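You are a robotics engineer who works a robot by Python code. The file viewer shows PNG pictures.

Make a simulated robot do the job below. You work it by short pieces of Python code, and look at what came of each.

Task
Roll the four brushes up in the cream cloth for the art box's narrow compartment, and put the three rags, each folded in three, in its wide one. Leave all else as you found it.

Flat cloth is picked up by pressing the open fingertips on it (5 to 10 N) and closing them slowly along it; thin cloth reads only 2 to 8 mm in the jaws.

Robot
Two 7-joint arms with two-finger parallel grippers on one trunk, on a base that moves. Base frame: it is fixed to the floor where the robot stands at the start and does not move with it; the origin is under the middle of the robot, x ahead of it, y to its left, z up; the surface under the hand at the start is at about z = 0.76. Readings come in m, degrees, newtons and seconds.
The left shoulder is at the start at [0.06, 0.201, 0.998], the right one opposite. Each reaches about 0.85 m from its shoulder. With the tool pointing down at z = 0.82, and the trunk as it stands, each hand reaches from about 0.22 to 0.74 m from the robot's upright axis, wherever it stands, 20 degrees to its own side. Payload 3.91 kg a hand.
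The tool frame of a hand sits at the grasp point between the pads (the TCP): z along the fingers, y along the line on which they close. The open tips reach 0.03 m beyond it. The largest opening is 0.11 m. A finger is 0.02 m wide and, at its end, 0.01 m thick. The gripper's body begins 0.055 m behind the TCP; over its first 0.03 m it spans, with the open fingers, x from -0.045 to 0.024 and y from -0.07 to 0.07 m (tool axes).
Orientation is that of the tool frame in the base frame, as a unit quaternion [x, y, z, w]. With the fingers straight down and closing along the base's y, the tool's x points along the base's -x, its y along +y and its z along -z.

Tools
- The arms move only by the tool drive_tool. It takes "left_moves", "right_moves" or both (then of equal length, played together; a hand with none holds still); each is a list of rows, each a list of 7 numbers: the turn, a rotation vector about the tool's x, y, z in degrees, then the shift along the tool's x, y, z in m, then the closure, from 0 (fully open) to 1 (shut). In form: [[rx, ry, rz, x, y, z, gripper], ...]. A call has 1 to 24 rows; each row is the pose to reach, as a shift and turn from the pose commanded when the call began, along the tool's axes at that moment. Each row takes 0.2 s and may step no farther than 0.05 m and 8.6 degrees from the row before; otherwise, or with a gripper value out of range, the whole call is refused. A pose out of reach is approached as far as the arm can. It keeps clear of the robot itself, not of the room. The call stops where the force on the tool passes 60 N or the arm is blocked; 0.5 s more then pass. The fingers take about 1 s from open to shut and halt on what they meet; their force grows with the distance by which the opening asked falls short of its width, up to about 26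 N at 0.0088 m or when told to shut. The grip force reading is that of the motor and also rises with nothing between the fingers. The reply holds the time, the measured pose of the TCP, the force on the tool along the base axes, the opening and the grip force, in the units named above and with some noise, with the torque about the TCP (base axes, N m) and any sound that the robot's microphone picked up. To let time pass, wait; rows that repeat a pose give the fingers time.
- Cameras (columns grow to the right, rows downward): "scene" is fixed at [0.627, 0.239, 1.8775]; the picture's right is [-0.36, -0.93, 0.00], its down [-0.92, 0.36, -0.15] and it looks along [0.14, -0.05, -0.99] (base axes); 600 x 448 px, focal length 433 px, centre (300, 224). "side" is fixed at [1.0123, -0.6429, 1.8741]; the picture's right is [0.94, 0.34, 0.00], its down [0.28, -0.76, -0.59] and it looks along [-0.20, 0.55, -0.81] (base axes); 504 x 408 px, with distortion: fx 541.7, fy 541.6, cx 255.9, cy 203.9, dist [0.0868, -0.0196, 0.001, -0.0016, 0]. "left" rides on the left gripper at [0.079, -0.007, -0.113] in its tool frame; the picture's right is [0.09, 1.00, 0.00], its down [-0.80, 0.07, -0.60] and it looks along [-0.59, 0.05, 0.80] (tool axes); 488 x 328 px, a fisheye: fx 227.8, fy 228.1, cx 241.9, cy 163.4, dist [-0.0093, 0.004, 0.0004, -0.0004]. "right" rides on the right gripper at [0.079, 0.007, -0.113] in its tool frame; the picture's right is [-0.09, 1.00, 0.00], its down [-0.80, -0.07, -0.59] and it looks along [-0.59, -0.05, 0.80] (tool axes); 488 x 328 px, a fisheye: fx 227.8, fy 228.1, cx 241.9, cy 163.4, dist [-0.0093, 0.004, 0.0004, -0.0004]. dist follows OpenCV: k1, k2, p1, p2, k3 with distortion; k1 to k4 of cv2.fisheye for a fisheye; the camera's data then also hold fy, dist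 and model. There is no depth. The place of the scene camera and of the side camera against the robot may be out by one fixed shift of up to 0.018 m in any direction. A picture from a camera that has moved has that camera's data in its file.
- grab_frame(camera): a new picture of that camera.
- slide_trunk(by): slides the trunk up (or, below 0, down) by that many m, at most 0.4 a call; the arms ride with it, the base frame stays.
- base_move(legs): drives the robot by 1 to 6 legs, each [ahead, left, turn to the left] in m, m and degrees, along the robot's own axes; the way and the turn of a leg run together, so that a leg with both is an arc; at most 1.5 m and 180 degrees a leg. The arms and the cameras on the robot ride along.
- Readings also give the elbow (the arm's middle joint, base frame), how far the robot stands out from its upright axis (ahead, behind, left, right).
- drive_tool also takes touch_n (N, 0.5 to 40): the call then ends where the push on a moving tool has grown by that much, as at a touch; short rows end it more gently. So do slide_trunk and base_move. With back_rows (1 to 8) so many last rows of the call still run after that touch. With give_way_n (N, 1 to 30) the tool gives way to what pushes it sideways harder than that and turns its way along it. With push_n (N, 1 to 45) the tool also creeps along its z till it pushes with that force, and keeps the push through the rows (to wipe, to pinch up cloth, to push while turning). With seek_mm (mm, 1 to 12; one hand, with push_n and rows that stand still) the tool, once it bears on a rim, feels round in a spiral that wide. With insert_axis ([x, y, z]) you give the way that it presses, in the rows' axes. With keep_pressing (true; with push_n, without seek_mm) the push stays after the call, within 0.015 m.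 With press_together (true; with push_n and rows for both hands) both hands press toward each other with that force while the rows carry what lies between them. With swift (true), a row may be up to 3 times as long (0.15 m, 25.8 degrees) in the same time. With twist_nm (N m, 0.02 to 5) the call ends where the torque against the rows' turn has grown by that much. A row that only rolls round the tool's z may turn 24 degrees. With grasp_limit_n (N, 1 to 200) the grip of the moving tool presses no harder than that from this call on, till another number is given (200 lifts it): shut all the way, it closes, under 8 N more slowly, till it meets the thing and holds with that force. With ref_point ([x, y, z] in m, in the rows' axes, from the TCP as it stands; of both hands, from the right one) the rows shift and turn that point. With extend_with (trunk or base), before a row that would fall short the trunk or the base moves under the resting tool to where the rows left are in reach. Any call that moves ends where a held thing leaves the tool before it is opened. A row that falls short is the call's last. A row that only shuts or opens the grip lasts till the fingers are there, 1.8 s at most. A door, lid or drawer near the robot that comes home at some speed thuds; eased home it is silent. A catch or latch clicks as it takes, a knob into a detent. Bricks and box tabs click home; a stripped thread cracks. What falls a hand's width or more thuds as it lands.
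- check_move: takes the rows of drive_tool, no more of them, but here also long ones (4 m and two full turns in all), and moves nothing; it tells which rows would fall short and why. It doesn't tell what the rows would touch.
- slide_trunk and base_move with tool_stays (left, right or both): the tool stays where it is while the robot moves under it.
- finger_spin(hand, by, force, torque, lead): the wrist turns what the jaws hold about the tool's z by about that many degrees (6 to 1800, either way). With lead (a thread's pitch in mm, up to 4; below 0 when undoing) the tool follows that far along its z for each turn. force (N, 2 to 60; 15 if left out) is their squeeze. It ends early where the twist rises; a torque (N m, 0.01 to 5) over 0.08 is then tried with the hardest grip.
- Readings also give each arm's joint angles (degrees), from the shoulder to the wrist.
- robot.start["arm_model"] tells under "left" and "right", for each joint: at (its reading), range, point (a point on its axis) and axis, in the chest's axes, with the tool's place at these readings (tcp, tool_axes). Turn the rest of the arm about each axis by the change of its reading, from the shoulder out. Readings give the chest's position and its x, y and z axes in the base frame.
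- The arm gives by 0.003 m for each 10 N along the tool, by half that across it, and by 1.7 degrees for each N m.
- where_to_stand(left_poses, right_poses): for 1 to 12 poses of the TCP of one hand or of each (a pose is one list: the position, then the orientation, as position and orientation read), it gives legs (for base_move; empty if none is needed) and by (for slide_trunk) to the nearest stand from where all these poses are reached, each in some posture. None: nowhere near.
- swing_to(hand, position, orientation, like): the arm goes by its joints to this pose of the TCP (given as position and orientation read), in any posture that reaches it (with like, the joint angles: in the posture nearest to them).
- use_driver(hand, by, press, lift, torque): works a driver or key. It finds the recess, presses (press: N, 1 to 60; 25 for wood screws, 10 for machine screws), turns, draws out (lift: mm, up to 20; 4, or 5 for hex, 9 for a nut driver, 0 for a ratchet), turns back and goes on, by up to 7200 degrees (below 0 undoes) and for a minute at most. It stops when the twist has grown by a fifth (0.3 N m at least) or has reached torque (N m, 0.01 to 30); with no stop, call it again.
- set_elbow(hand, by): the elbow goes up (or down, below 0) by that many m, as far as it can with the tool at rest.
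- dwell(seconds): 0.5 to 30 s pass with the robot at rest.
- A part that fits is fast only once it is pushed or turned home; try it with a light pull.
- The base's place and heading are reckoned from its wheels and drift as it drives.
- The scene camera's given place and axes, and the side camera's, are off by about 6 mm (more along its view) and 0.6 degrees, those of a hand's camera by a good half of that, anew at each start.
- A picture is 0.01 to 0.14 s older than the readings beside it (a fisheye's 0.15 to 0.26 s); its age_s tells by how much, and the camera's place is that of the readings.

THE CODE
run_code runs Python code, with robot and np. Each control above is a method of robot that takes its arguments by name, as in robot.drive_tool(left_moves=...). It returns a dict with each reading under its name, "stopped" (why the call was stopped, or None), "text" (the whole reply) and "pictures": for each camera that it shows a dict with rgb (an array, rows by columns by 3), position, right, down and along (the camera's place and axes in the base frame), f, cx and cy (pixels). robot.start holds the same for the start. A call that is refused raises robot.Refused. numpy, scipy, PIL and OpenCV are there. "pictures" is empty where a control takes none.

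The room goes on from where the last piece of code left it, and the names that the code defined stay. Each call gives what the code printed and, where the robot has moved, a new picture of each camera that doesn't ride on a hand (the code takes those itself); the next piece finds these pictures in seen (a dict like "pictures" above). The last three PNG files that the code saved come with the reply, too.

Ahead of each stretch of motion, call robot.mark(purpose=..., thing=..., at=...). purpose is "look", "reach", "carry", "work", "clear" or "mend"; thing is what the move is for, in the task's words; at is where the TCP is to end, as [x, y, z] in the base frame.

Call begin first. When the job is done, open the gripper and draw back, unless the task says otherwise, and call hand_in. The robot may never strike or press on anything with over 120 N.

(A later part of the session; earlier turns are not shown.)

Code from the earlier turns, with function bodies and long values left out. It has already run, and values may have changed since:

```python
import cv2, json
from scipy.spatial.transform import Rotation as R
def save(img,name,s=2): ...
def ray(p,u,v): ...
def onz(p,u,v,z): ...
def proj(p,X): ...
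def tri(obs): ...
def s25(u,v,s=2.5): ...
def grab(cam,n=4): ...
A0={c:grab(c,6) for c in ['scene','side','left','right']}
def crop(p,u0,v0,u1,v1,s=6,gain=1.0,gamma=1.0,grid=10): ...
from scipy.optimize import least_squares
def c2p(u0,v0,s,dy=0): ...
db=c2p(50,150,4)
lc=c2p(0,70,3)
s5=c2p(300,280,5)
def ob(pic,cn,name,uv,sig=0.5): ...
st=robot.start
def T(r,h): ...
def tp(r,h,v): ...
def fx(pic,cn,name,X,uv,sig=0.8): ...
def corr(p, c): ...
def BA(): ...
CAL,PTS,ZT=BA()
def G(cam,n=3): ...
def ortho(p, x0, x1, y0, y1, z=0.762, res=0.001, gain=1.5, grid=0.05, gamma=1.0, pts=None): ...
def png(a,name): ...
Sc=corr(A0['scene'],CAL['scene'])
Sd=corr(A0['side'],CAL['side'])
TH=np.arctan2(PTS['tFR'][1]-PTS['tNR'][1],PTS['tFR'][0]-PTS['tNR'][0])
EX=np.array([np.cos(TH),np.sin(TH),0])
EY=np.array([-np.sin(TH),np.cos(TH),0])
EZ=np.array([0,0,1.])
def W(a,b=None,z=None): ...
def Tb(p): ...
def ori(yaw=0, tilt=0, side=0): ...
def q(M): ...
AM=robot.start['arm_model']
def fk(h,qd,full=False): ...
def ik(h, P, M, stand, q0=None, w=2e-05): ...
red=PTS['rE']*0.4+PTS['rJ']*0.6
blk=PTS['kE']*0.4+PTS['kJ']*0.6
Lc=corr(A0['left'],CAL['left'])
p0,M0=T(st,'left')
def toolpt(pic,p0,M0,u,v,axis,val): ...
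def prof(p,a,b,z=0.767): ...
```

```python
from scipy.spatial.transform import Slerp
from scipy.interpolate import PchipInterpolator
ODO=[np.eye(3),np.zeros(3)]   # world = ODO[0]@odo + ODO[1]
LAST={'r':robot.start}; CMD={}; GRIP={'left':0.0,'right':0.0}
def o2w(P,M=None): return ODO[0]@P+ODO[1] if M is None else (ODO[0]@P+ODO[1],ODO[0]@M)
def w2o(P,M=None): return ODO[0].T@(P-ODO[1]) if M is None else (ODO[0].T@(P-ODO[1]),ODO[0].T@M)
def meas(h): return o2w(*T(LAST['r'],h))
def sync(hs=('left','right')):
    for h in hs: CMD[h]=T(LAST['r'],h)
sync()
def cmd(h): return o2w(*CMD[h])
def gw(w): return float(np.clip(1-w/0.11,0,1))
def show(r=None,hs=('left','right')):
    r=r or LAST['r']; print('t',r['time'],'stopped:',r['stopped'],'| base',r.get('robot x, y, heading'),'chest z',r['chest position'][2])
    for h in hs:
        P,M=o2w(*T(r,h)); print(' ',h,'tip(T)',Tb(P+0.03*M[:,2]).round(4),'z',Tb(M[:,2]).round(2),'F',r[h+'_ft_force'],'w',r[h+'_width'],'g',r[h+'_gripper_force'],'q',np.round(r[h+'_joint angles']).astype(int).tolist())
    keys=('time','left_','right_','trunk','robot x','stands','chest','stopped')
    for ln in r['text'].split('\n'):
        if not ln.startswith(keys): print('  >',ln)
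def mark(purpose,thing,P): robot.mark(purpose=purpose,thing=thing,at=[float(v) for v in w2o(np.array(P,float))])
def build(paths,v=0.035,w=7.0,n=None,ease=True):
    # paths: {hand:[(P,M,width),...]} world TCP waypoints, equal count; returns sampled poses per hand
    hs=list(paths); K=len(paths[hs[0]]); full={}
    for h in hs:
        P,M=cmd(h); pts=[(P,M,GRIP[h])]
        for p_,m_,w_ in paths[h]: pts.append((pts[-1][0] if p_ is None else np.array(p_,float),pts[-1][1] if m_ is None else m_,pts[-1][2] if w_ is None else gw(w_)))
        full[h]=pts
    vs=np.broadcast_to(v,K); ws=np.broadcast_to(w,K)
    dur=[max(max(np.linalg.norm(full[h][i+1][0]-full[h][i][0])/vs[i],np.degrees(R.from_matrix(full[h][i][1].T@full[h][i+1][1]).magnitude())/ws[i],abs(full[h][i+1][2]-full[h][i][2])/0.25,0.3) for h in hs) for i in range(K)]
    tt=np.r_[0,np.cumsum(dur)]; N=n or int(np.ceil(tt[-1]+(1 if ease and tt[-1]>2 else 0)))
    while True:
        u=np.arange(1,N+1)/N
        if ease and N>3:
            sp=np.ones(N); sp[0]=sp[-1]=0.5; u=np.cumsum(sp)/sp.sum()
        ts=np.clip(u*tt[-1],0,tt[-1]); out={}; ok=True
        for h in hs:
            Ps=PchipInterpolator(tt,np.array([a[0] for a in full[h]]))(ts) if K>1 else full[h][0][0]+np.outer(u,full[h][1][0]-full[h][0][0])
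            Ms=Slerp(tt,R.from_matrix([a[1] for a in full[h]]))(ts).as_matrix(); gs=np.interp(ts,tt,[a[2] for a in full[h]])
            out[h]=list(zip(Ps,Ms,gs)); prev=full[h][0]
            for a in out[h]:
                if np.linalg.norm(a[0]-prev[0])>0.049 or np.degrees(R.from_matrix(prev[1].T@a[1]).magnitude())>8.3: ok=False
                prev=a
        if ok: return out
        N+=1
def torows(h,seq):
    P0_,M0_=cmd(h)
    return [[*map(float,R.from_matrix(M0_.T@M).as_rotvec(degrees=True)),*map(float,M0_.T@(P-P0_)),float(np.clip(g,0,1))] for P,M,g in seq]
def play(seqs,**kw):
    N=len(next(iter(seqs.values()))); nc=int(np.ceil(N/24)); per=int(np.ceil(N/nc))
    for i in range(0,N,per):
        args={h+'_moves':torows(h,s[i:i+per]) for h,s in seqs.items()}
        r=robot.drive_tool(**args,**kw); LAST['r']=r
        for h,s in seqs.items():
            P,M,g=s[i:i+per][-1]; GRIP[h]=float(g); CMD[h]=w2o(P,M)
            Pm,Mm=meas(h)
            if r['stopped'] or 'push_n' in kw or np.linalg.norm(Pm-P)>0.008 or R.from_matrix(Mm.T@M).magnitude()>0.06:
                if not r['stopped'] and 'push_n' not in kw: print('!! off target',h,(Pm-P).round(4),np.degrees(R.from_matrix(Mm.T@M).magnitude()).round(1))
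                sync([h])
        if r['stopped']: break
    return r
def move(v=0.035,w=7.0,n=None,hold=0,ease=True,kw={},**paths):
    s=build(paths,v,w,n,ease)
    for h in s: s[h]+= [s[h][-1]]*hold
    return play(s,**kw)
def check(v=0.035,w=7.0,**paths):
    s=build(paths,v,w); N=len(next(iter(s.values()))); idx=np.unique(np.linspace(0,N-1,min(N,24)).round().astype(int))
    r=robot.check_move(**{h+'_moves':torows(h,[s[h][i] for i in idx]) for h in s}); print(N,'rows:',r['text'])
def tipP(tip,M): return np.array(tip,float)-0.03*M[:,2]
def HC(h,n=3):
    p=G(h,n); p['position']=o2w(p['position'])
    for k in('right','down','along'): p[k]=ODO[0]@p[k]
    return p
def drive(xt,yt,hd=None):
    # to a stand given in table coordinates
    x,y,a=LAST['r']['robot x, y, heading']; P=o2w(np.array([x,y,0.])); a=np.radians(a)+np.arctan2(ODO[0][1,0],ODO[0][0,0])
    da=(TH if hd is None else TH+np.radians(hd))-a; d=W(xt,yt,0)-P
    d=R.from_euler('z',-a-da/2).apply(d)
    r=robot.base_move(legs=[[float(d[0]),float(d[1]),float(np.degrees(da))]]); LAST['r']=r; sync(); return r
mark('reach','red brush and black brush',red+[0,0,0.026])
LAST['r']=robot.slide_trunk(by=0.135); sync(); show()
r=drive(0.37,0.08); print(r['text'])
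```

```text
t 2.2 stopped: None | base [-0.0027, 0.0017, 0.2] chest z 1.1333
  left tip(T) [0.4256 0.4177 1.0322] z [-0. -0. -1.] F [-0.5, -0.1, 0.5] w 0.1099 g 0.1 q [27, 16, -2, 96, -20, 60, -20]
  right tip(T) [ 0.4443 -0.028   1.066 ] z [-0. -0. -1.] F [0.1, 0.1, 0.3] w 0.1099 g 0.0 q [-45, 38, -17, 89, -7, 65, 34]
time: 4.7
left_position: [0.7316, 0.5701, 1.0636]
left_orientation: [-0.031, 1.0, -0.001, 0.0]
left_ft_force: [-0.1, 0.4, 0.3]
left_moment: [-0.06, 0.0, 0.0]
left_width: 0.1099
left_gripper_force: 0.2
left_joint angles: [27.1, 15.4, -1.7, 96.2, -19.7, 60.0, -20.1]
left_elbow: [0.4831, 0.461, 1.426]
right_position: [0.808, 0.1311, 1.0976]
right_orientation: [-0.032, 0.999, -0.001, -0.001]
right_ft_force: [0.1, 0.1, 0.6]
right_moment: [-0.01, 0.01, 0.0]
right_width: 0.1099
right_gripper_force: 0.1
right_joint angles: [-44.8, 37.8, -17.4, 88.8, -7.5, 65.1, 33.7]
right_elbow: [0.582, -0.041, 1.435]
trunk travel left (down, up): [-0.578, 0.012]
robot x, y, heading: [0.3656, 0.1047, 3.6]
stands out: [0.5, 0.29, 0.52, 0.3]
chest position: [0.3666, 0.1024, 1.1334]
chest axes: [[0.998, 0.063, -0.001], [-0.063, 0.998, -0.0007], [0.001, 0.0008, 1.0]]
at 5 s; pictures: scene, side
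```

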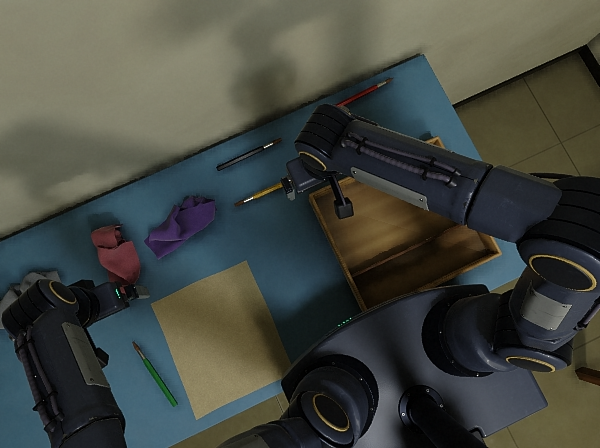

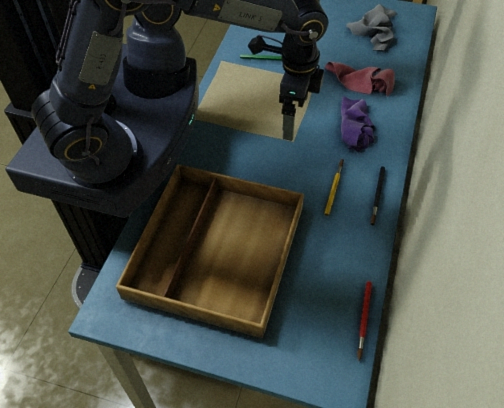

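```python
def overlay(p,pts,s=3,gain=1.2,box=None,gamma=1.0):
    H,Wd=p['rgb'].shape[:2]; u0,v0,u1,v1=box or (0,0,Wd,H)
    im=crop(p,u0,v0,u1,v1,s=s,gain=gain,gamma=gamma,grid=20)
    for n,X in pts.items():
        if (np.array(X)-p['position'])@p['along']<0: continue
        u,v=proj(p,X)[0]; c=(int(round((u-u0)*s)),int(round((v-v0)*s)))
        if abs(c[0])<5000 and abs(c[1])<5000: cv2.circle(im,c,4,(255,0,255),1); cv2.putText(im,str(n),(c[0]+6,c[1]-6),0,0.4,(255,255,255),1)
    return im
HL,HR=HC('left'),HC('right')
png(overlay(HL,PTS,box=(0,0,488,260)),'a.png'); png(overlay(HR,PTS,box=(0,0,488,260)),'b.png')
S1=G('scene'); png(ortho(S1,0.2,0.8,-0.3,0.6,z=0.97,gain=2,gamma=.7),'c.png')
```

```text
at 5 s; pictures: a.png, b.png, c.png
```

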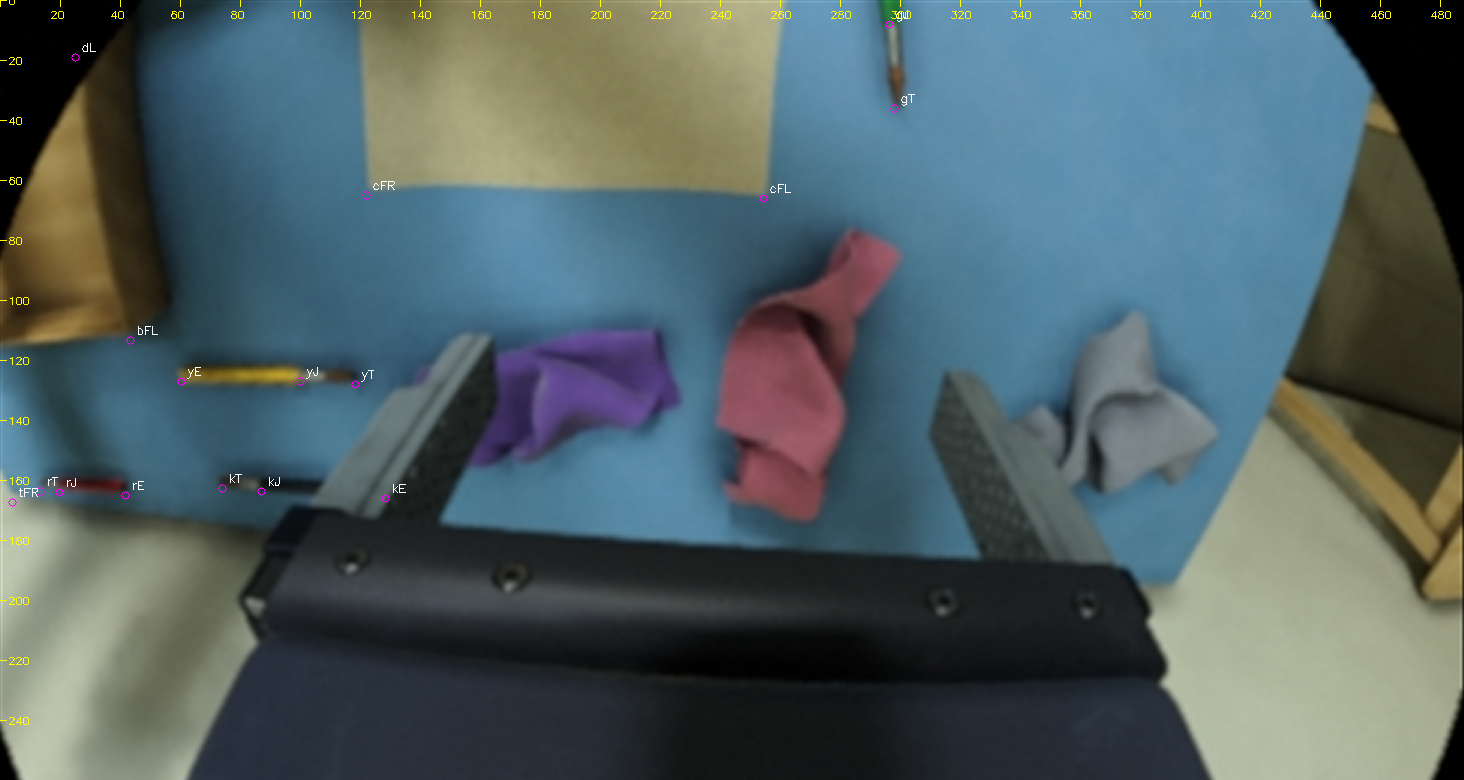

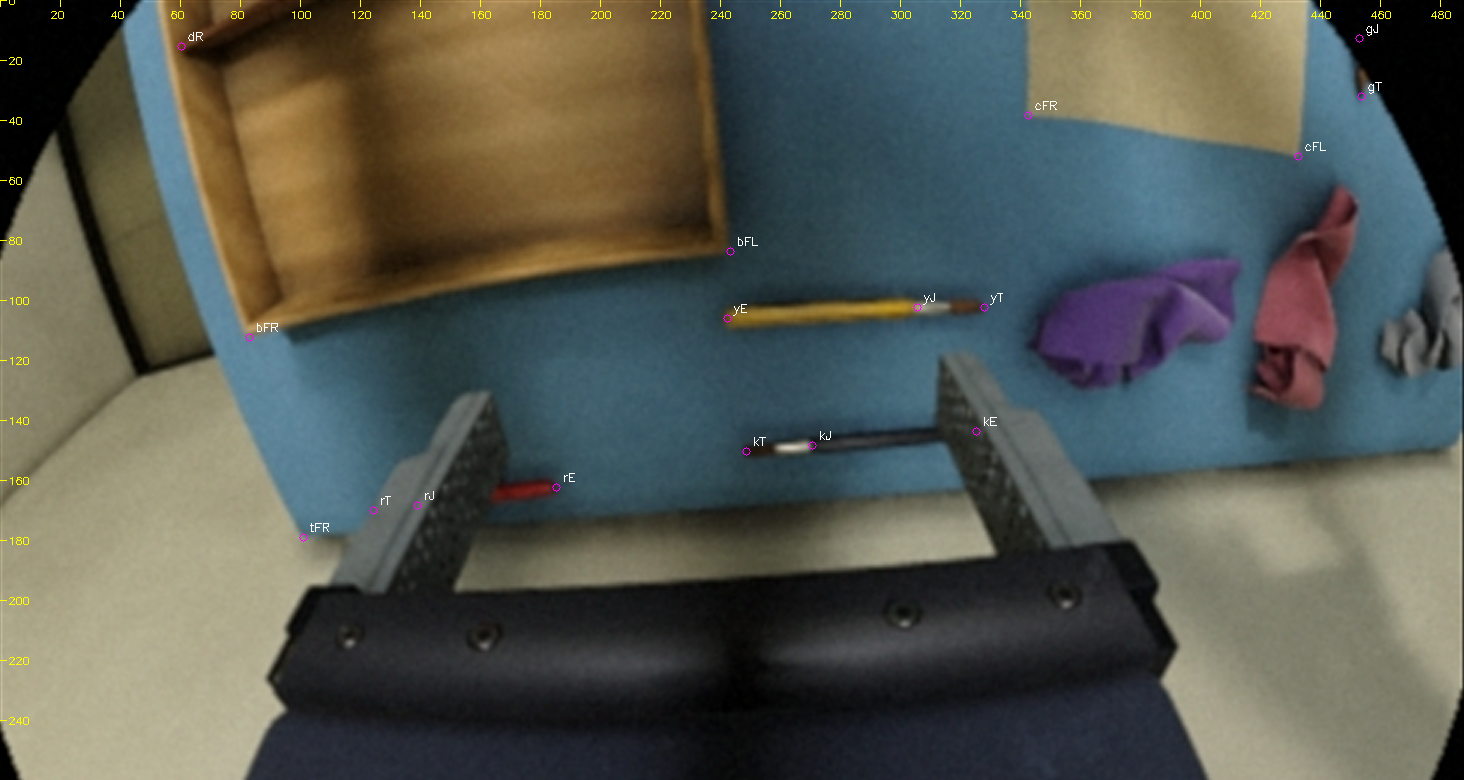

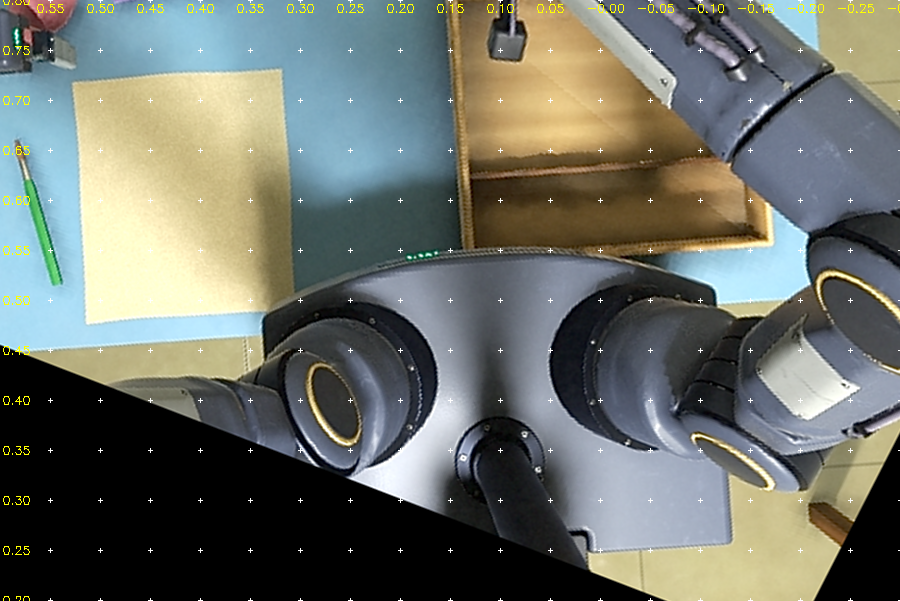

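```python
def bang(k): 
    d=Tb(PTS[k+'T']-PTS[k+'E']); return np.degrees(np.arctan2(d[1],d[0]))
print({k:round(bang(k),1) for k in 'rkyg'})
def rz(a): return R.from_euler('z',a,degrees=True).as_matrix()
Mr=rz(bang('r')+90)@ori(90,10); Mk=rz(bang('k')+90)@ori(-90,3)
pre_r=tipP(red,Mr)-0.05*Mr[:,2]; pre_k=tipP(blk,Mk)-0.05*Mk[:,2]
pa=dict(right=[(pre_r-0.08*EX+[0,0,0.09],ori(70,8),0.045),(pre_r,Mr,0.034)],left=[(pre_k-0.07*EX+0.05*EY+[0,0,0.09],ori(-70,3),0.045),(pre_k,Mk,0.034)])
check(**pa)
```

```text
{'r': np.float64(-87.2), 'k': np.float64(-89.0), 'y': np.float64(89.2), 'g': np.float64(12.0)}
15 rows: every row is in reach
at 5 s; pictures: scene, side
```

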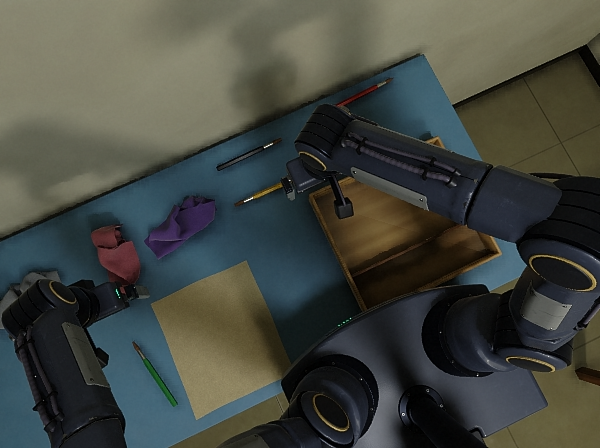

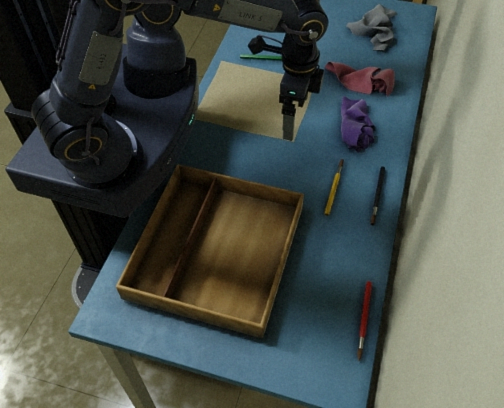

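```python
mark('reach','red brush and black brush',tipP(red,Mr))
move(**pa); show()
HL,HR=HC('left'),HC('right')
def fing(h):
    P,M=meas(h); w=LAST['r'][h+'_width']/2
    return {'a':P+M@[.01,w,.03],'b':P+M@[.01,-w,.03]}
png(overlay(HL,{**PTS,**fing('left'),'g':blk},box=(60,0,430,240),s=3.5),'a.png'); png(overlay(HR,{**PTS,**fing('right'),'g':red},box=(60,0,430,240),s=3.5),'b.png')
```

```text
t 9.1 stopped: None | base [0.3655, 0.1046, 3.6] chest z 1.1333
  left tip(T) [1.0219 0.1788 0.8175] z [ 0.05  0.   -1.  ] F [-0.3, 0.1, 0.5] w 0.0354 g 0.1 q [0, 77, 15, 51, -42, 58, -61]
  right tip(T) [ 1.0413 -0.1656  0.8169] z [ 0.17  0.01 -0.99] F [0.0, -0.1, 0.1] w 0.0329 g 0.1 q [8, 70, 2, 56, -29, 45, -83]
  > left joints allow a turn about the tool's z of: [110.0, -260.0]
  > right joints allow a turn about the tool's z of: [290.0, -100.0]
at 9 s; pictures: scene, side, a.png, b.png
```

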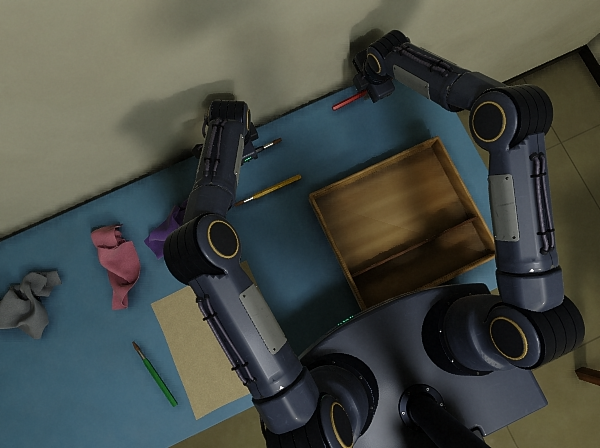

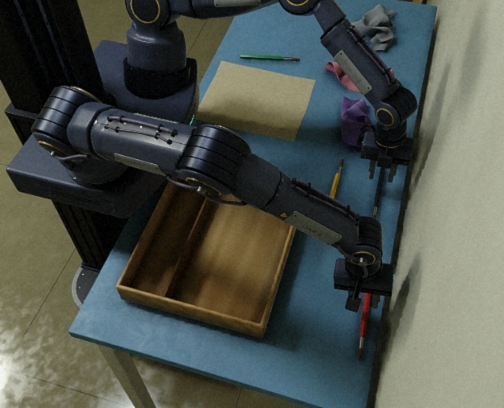

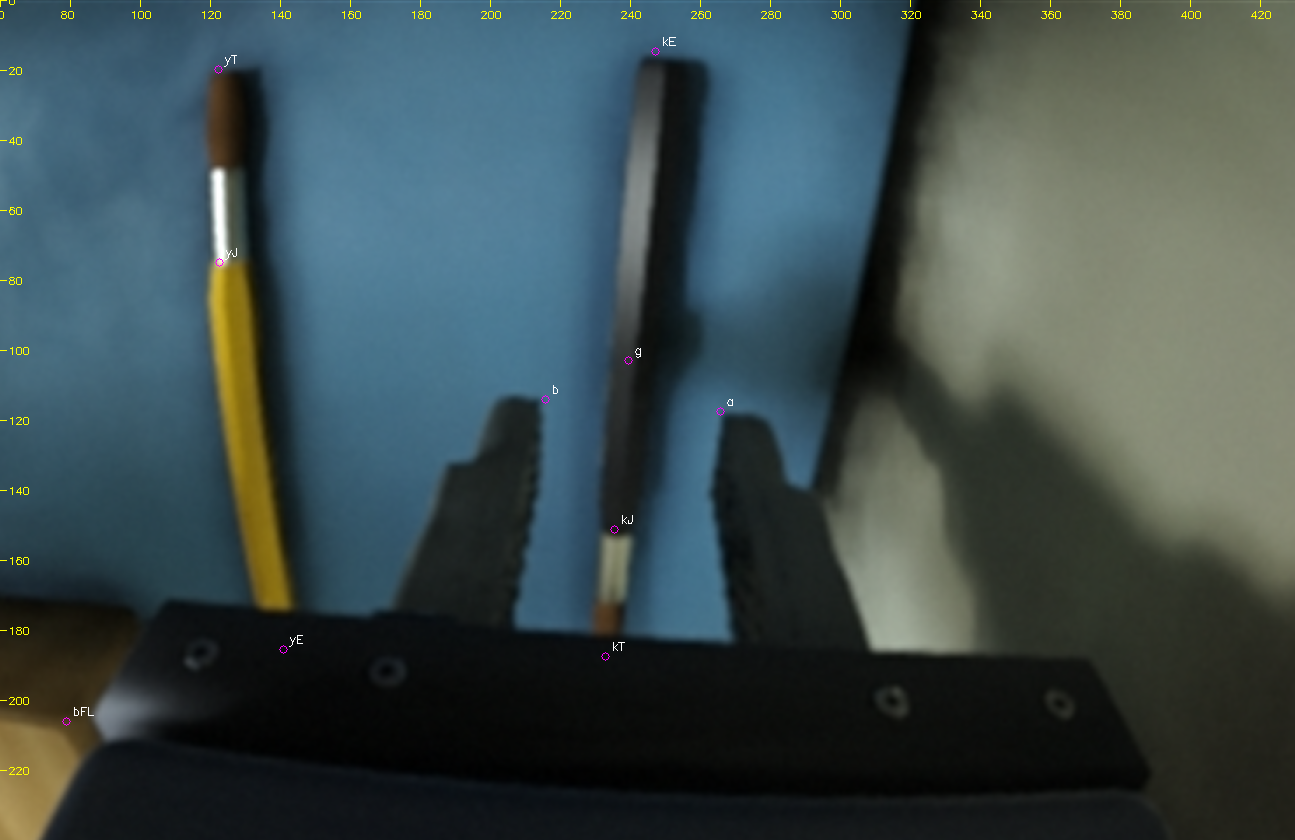

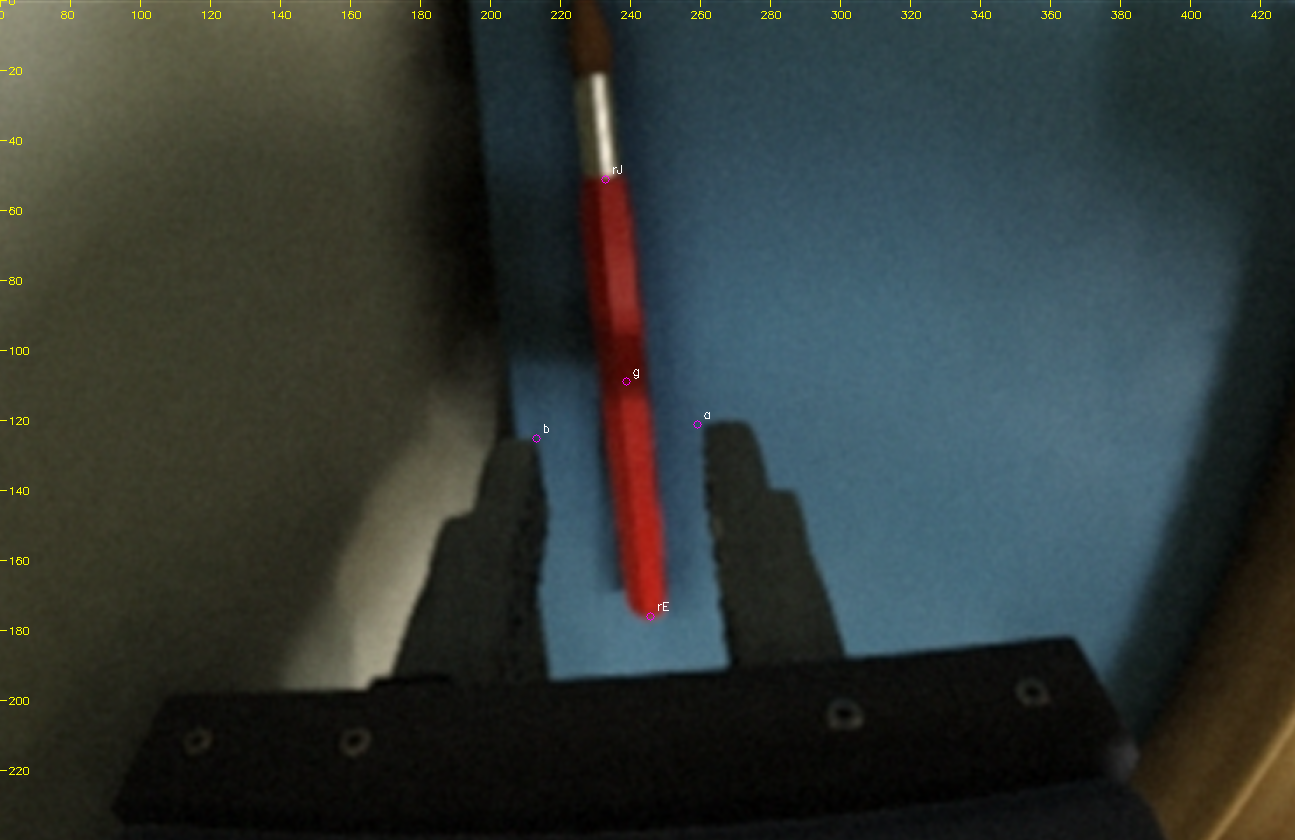

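```python
tr=np.array([red[0],red[1],0.76+0.004-0.003]); tk=np.array([blk[0],blk[1],0.76+0.0012-0.003])+0.002*EX
move(right=[(tipP(tr,Mr),Mr,0.028)],left=[(tipP(tk,Mk),Mk,0.028)],v=0.008,ease=False,kw=dict(touch_n=3)); show()
HL,HR=HC('left',1),HC('right',1)
png(np.vstack([overlay(HL,fing('left'),box=(100,0,400,220),s=2.5),overlay(HR,fing('right'),box=(100,0,400,220),s=2.5)]),'a.png')
```

```text
t 12.2 stopped: stopped in row 8 (right hand): the force on the tool changed by as much as was asked; the commanded pose now lies on the row's line, as far along as the tool got | base [0.3655, 0.1046, 3.6] chest z 1.1332
  left tip(T) [1.0264 0.1793 0.761 ] z [ 0.05  0.   -1.  ] F [0.1, -0.2, 0.4] w 0.027 g 0.0 q [1, 85, 14, 44, -42, 56, -63]
  right tip(T) [ 1.0488 -0.1654  0.7643] z [ 0.17  0.01 -0.98] F [-0.1, -0.4, 0.7] w 0.027 g 0.0 q [9, 78, 2, 49, -29, 43, -84]
  > left joints allow a turn about the tool's z of: [110.0, -260.0]
  > right joints allow a turn about the tool's z of: [290.0, -100.0]
at 12 s; pictures: scene, side, a.png
```

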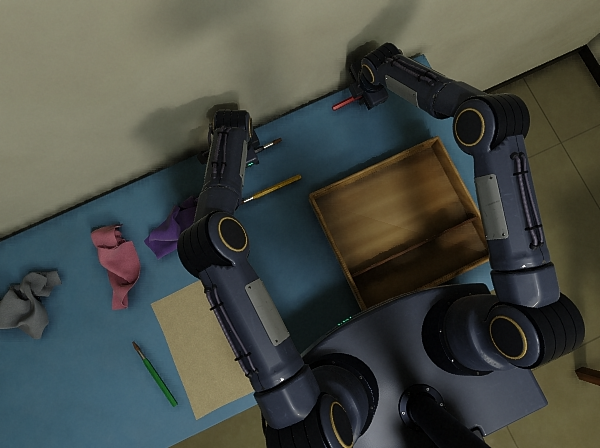

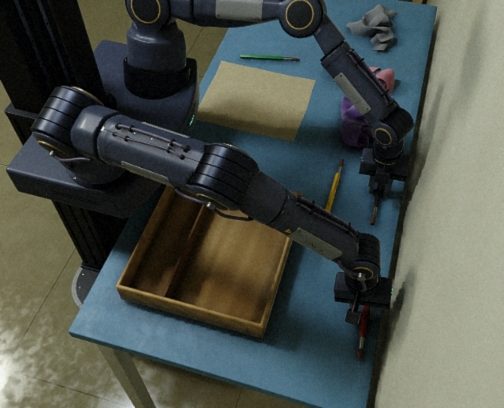

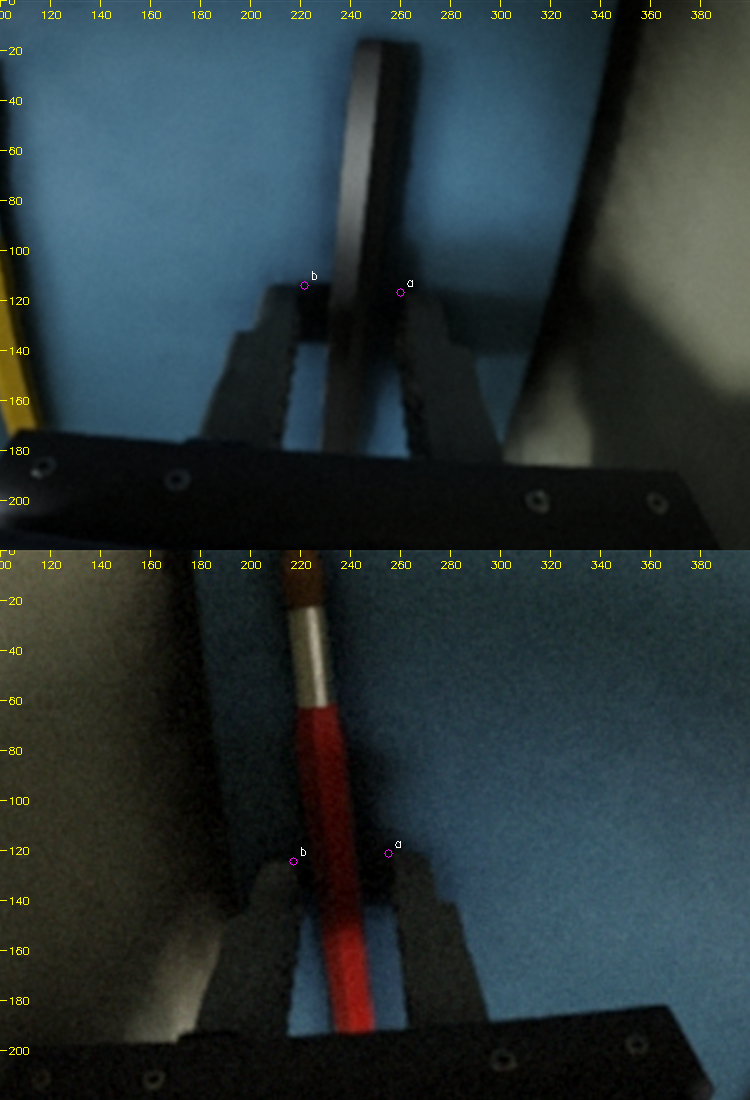

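```python
Pr_,_=cmd('right'); Pl_,_=cmd('left')
move(right=[(Pr_+0.0015*EX-0.001*EZ,Mr,0.0)],left=[(Pl_,Mk,0.0)],n=2,hold=3,kw=dict(grasp_limit_n=15)); show()
if 0.008<LAST['r']['right_width']<0.018 and 0.008<LAST['r']['left_width']<0.018:
    mark('carry','red brush and black brush',Pr_-0.16*EX+0.14*EZ)
    move(right=[(Pr_-0.008*EX+0.04*EZ,None,None)],left=[(Pl_-0.005*EX+0.04*EZ,None,None)],v=0.02); show()
HL,HR=HC('left',1),HC('right',1)
png(np.vstack([overlay(HL,fing('left'),box=(100,0,400,220),s=2.5,gain=1.6),overlay(HR,fing('right'),box=(100,0,400,220),s=2.5,gain=1.6)]),'a.png')
```

```text
t 14.0 stopped: None | base [0.3655, 0.1046, 3.6] chest z 1.1333
  left tip(T) [1.0269 0.1789 0.7613] z [ 0.06 -0.   -1.  ] F [-0.1, 0.2, 0.4] w 0.013 g 15.7 q [1, 85, 14, 45, -43, 55, -63]
  right tip(T) [ 1.051 -0.165  0.764] z [ 0.17  0.02 -0.98] F [-0.1, 0.0, 1.1] w 0.0127 g 14.9 q [9, 78, 3, 48, -29, 44, -85]
  > left joints allow a turn about the tool's z of: [110.0, -260.0]
  > right joints allow a turn about the tool's z of: [290.0, -90.0]
t 15.2 stopped: None | base [0.3655, 0.1046, 3.6] chest z 1.1333
  left tip(T) [1.0218 0.1792 0.8016] z [ 0.06 -0.   -1.  ] F [-0.3, 0.2, 0.2] w 0.013 g 15.1 q [0, 79, 14, 50, -42, 56, -62]
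  right tip(T) [ 1.0412 -0.1653  0.8049] z [ 0.17  0.02 -0.98] F [0.0, 0.3, 0.0] w 0.0127 g 14.7 q [8, 71, 3, 55, -29, 44, -84]
  > left joints allow a turn about the tool's z of: [110.0, -260.0]
  > right joints allow a turn about the tool's z of: [290.0, -100.0]
at 15 s; pictures: scene, side, a.png
```

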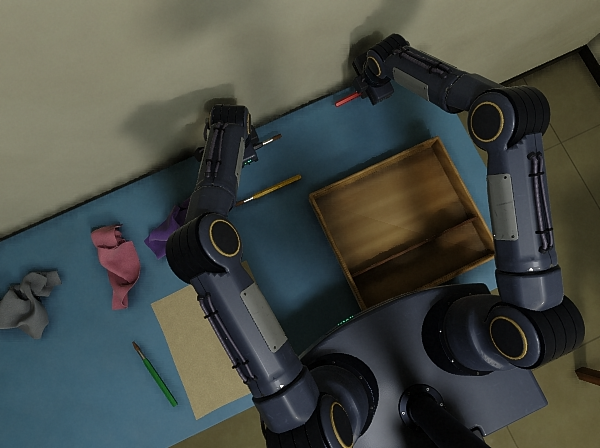

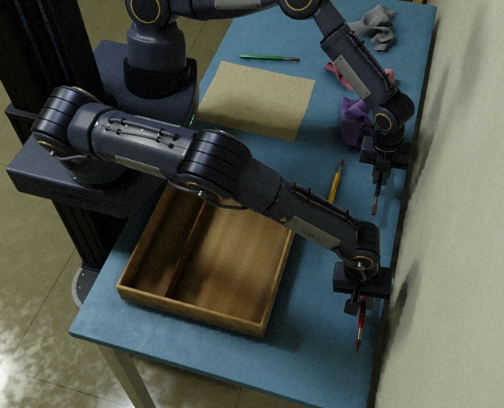

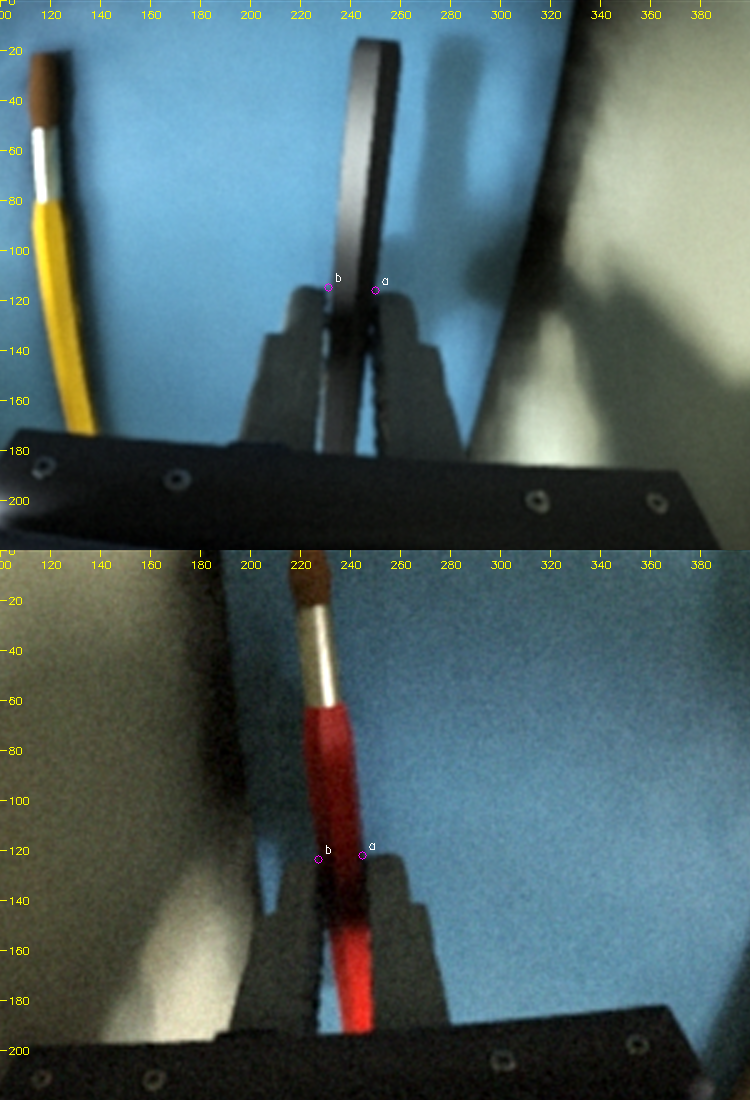

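```python
def stand(xt,yt,cz,hd=0): p=W(xt,yt,0); return (p[0],p[1],np.degrees(TH)+hd,cz)
def test(h,tip,M,sd_,q0=None,nm=''):
    x,e,el=ik(h,tipP(W(*tip),M),M,sd_,q0); wr=Tb(W(*tip)-0.235*M[:,2])
    print(nm,h,x.round(0),'err',round(e,4),'elbow',Tb(el).round(2),'wrist',wr.round(2)); return x
for sd_ in (stand(0.215,0.39,1.02),):
    ql=LAST['r']['left_joint angles']; qr=LAST['r']['right_joint angles']
    test('right',(0.914,0.15,0.764),ori(90,7),sd_,qr,'yellow')
    test('left',(0.608,0.595,0.762),ori(12,0),sd_,ql,'green')
    for h,yw,q_,y in (('left',-90,ql,0.445),('right',90,qr,0.389)):
        for x,z,tl in ((0.67,0.77,30),(0.765,0.762,0),(0.63,0.78,50),(0.67,0.765,-20),(0.67,0.80,70),(0.72,0.765,-20),(0.72,0.80,70)):
            test(h,(x,y,z),ori(yw,tl),sd_,q_,f'{x} {tl}')
    test('right',(0.58,-0.10,0.77),ori(90,0),sd_,qr,'box')
    test('left',(0.83,0.82,0.77),ori(0,0),sd_,ql,'gray')
```

```text
yellow right [  5.  72.   4.  39. -26.  63. -85.] err 0.0 elbow [0.59 0.12 1.11] wrist [0.89 0.15 1.  ]
green left [-21.  42. -29. 118.  -2.  23.  13.] err 0.0 elbow [0.49 0.6  1.28] wrist [0.61 0.6  1.  ]
0.67 30 left [  11.   61.   40.  122. -117.   61.   22.] err 0.0 elbow [0.56 0.7  1.16] wrist [0.55 0.44 0.97]
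0.765 0 left [ -6.  63.  15.  76. -41.  55. -49.] err 0.0 elbow [0.57 0.61 1.18] wrist [0.76 0.44 1.  ]
0.63 50 left [  14.   77.   42.  136. -148.   95.   39.] err 0.0 elbow [0.59 0.69 1.06] wrist [0.45 0.44 0.93]
0.67 -20 left [ -3.  63.  19.  80. -31.  69. -51.] err 0.0 elbow [0.57 0.63 1.17] wrist [0.75 0.44 0.99]
0.67 70 left [  -1.   77.   22.  132. -161.  103.   57.] err 0.0 elbow [0.6  0.61 1.1 ] wrist [0.45 0.44 0.88]
0.72 -20 left [ -4.  69.  19.  65. -32.  76. -56.] err 0.0 elbow [0.59 0.61 1.14] wrist [0.8  0.44 0.99]
0.72 70 left [  -1.   72.   19.  125. -161.   91.   56.] err 0.0001 elbow [0.59 0.62 1.12] wrist [0.5  0.44 0.88]
0.67 30 right [  -7.   61.   29.  116. -110.   55.   28.] err 0.0 elbow [0.57 0.16 1.19] wrist [0.55 0.39 0.97]
0.765 0 right [-20.  66.   1.  70. -25.  53. -53.] err 0.0 elbow [0.56 0.24 1.18] wrist [0.76 0.39 1.  ]
0.63 50 right [  -2.   77.   38.  129. -138.   92.   46.] err 0.0 elbow [0.6  0.17 1.1 ] wrist [0.45 0.39 0.93]
0.67 -20 right [-17.  66.   6.  74. -18.  67. -55.] err 0.0 elbow [0.57 0.22 1.18] wrist [0.75 0.39 0.99]
0.67 70 right [-54.  75. -14. 125.  48. -73. -86.] err 0.0 elbow [0.46 0.41 1.19] wrist [0.45 0.39 0.88]
0.72 -20 right [-15.  72.   7.  59. -18.  76. -59.] err 0.0 elbow [0.58 0.23 1.15] wrist [0.8  0.39 0.99]
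0.72 70 right [-47.  73. -14. 118.  42. -69. -93.] err 0.0 elbow [0.5  0.38 1.19] wrist [0.5  0.39 0.88]
box right [  42.   31.    0.   99.  -25.   38. -114.] err 0.0 elbow [ 0.4  -0.02  1.25] wrist [ 0.58 -0.1   1.  ]
gray left [ 23.  63.   4.  44. -25.  67. -13.] err 0.0 elbow [0.55 0.75 1.13] wrist [0.83 0.82 1.  ]
at 15 s; pictures: none, as the robot has not moved
```

```python
ML=ori(-90,30); MR=ori(90,30)
mark('carry','black brush and red brush',tipP(W(0.682,0.429,0.775),ML))
move(left=[(tipP(W(0.95,0.17,0.90),ori(-90,12)),ori(-90,12),None),(tipP(W(0.845,0.125,0.955),ori(-90,22)),ori(-90,22),None)],
     right=[(tipP(W(0.97,-0.165,0.91),ori(90,15)),ori(90,15),None),(tipP(W(0.86,-0.17,0.99),ori(90,22)),ori(90,22),None)]); show()
drive(0.212,0.39); show()
```

```text
t 17.5 stopped: None | base [0.3655, 0.1046, 3.6] chest z 1.1335
  left tip(T) [0.8438 0.1253 0.955 ] z [ 0.38  0.   -0.93] F [0.1, 0.1, 0.1] w 0.013 g 14.7 q [-26, 39, 0, 114, -64, 30, -11]
  right tip(T) [ 0.8608 -0.171   0.9902] z [ 0.37  0.   -0.93] F [0.1, -0.1, -0.4] w 0.0127 g 15.5 q [-3, 22, -7, 114, -37, 24, -65]
  > left joints allow a turn about the tool's z of: [170.0, -290.0]
  > right joints allow a turn about the tool's z of: [330.0, -120.0]
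t 20.1 stopped: None | base [0.186, 0.401, 3.6] chest z 1.1335
  left tip(T) [0.6857 0.4344 0.9549] z [ 0.38  0.   -0.93] F [-0.2, -0.1, 0.3] w 0.013 g 15.6 q [-26, 39, 0, 113, -64, 30, -11]
  right tip(T) [0.7025 0.1383 0.9905] z [ 0.38  0.   -0.93] F [-0.1, 0.0, 0.0] w 0.0127 g 15.1 q [-4, 22, -8, 115, -38, 24, -64]
at 20 s; pictures: scene, side
```

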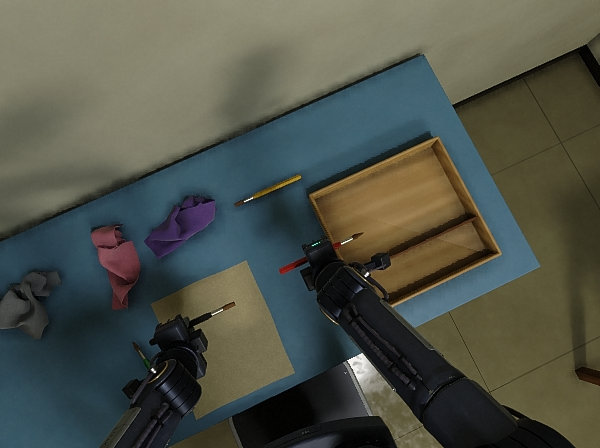

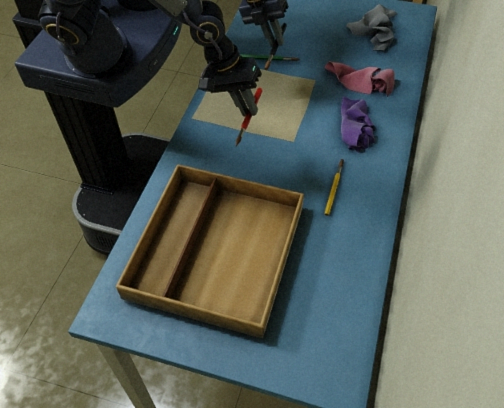

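```python
LAST['r']=robot.slide_trunk(by=-0.115); sync(); show()
HL,HR=HC('left'),HC('right')
png(overlay(HL,{**PTS,**fing('left')},box=(0,0,488,240),gain=1.3),'a.png'); png(overlay(HR,{**PTS,**fing('right')},box=(0,0,488,240),gain=1.5),'b.png')
```

```text
t 22.0 stopped: None | base [0.1861, 0.4009, 3.6] chest z 1.0185
  left tip(T) [0.6857 0.4344 0.8406] z [ 0.38  0.   -0.93] F [-0.2, -0.1, -0.1] w 0.013 g 15.4 q [-26, 39, 0, 113, -64, 30, -11]
  right tip(T) [0.7023 0.138  0.8762] z [ 0.37  0.   -0.93] F [0.1, 0.1, -0.1] w 0.0127 g 14.9 q [-4, 22, -8, 115, -38, 24, -65]
at 22 s; pictures: scene, side, a.png, b.png
```

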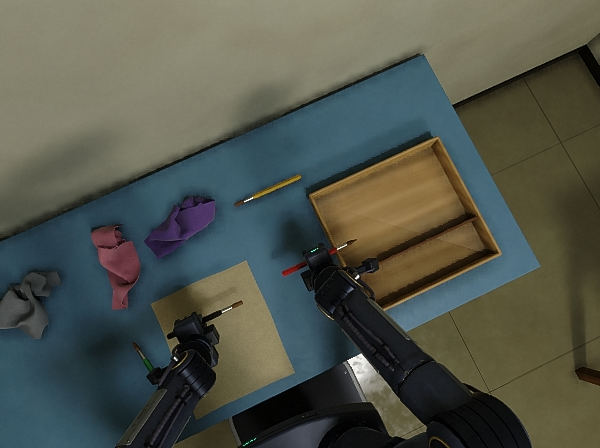

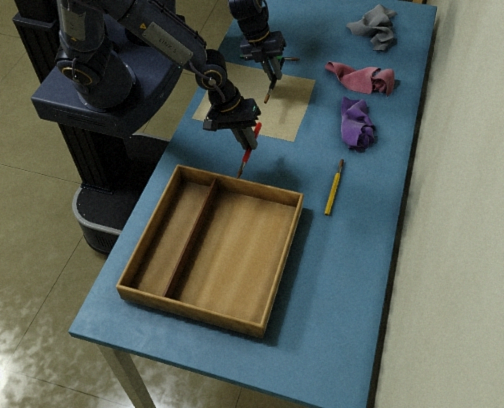

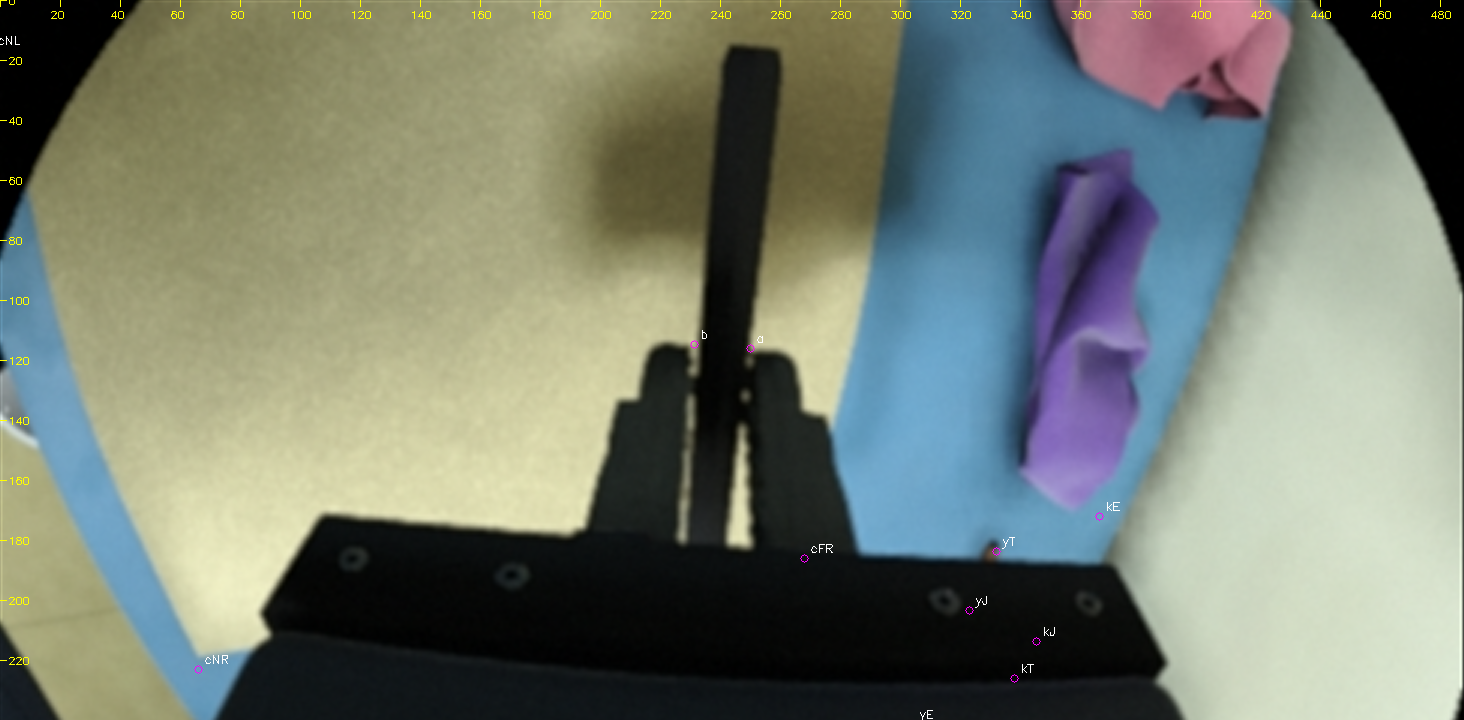

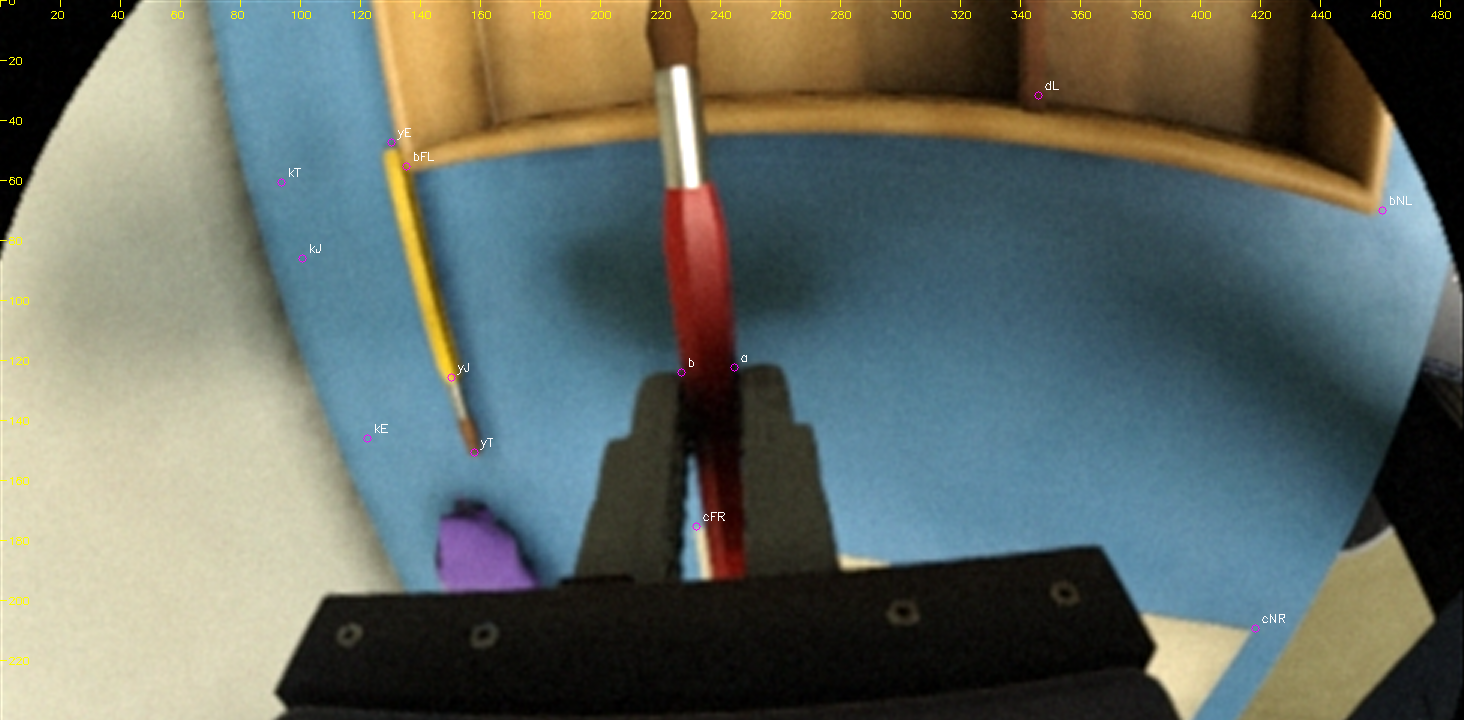

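```python
RAW=[]
def LP(h,tip,M,w=None): return (tipP(W(*tip),M),M,w)
mark('carry','black brush',tipP(W(0.6815,0.429,0.77),ML))
move(left=[LP('left',(0.6815,0.429,0.780),ML)],right=[LP('right',(0.68,0.20,0.87),MR)],v=0.025)
move(left=[LP('left',(0.6815,0.429,0.765),ML)],v=0.004,ease=False,kw=dict(touch_n=2)); show()
HL=HC('left',1); png(overlay(HL,{**PTS,**fing('left')},box=(0,0,488,240),gain=1.3),'a.png')
```

```text
t 24.8 stopped: stopped in row 4 (left hand): the force on the tool changed by as much as was asked; the commanded pose now lies on the row's line, as far along as the tool got | base [0.1861, 0.4009, 3.6] chest z 1.0182
  left tip(T) [0.6815 0.4292 0.7695] z [ 0.5  -0.   -0.87] F [-0.2, 0.1, 1.2] w 0.013 g 15.1 q [-35, 52, -12, 119, -114, 23, 46]
  right tip(T) [0.6807 0.2    0.8697] z [ 0.5   0.   -0.86] F [0.0, -0.3, -0.1] w 0.0127 g 14.8 q [-39, 27, -37, 126, -64, 6, -25]
  > left joints allow a turn about the tool's z of: [280.0, -190.0]
at 25 s; pictures: scene, side, a.png
```

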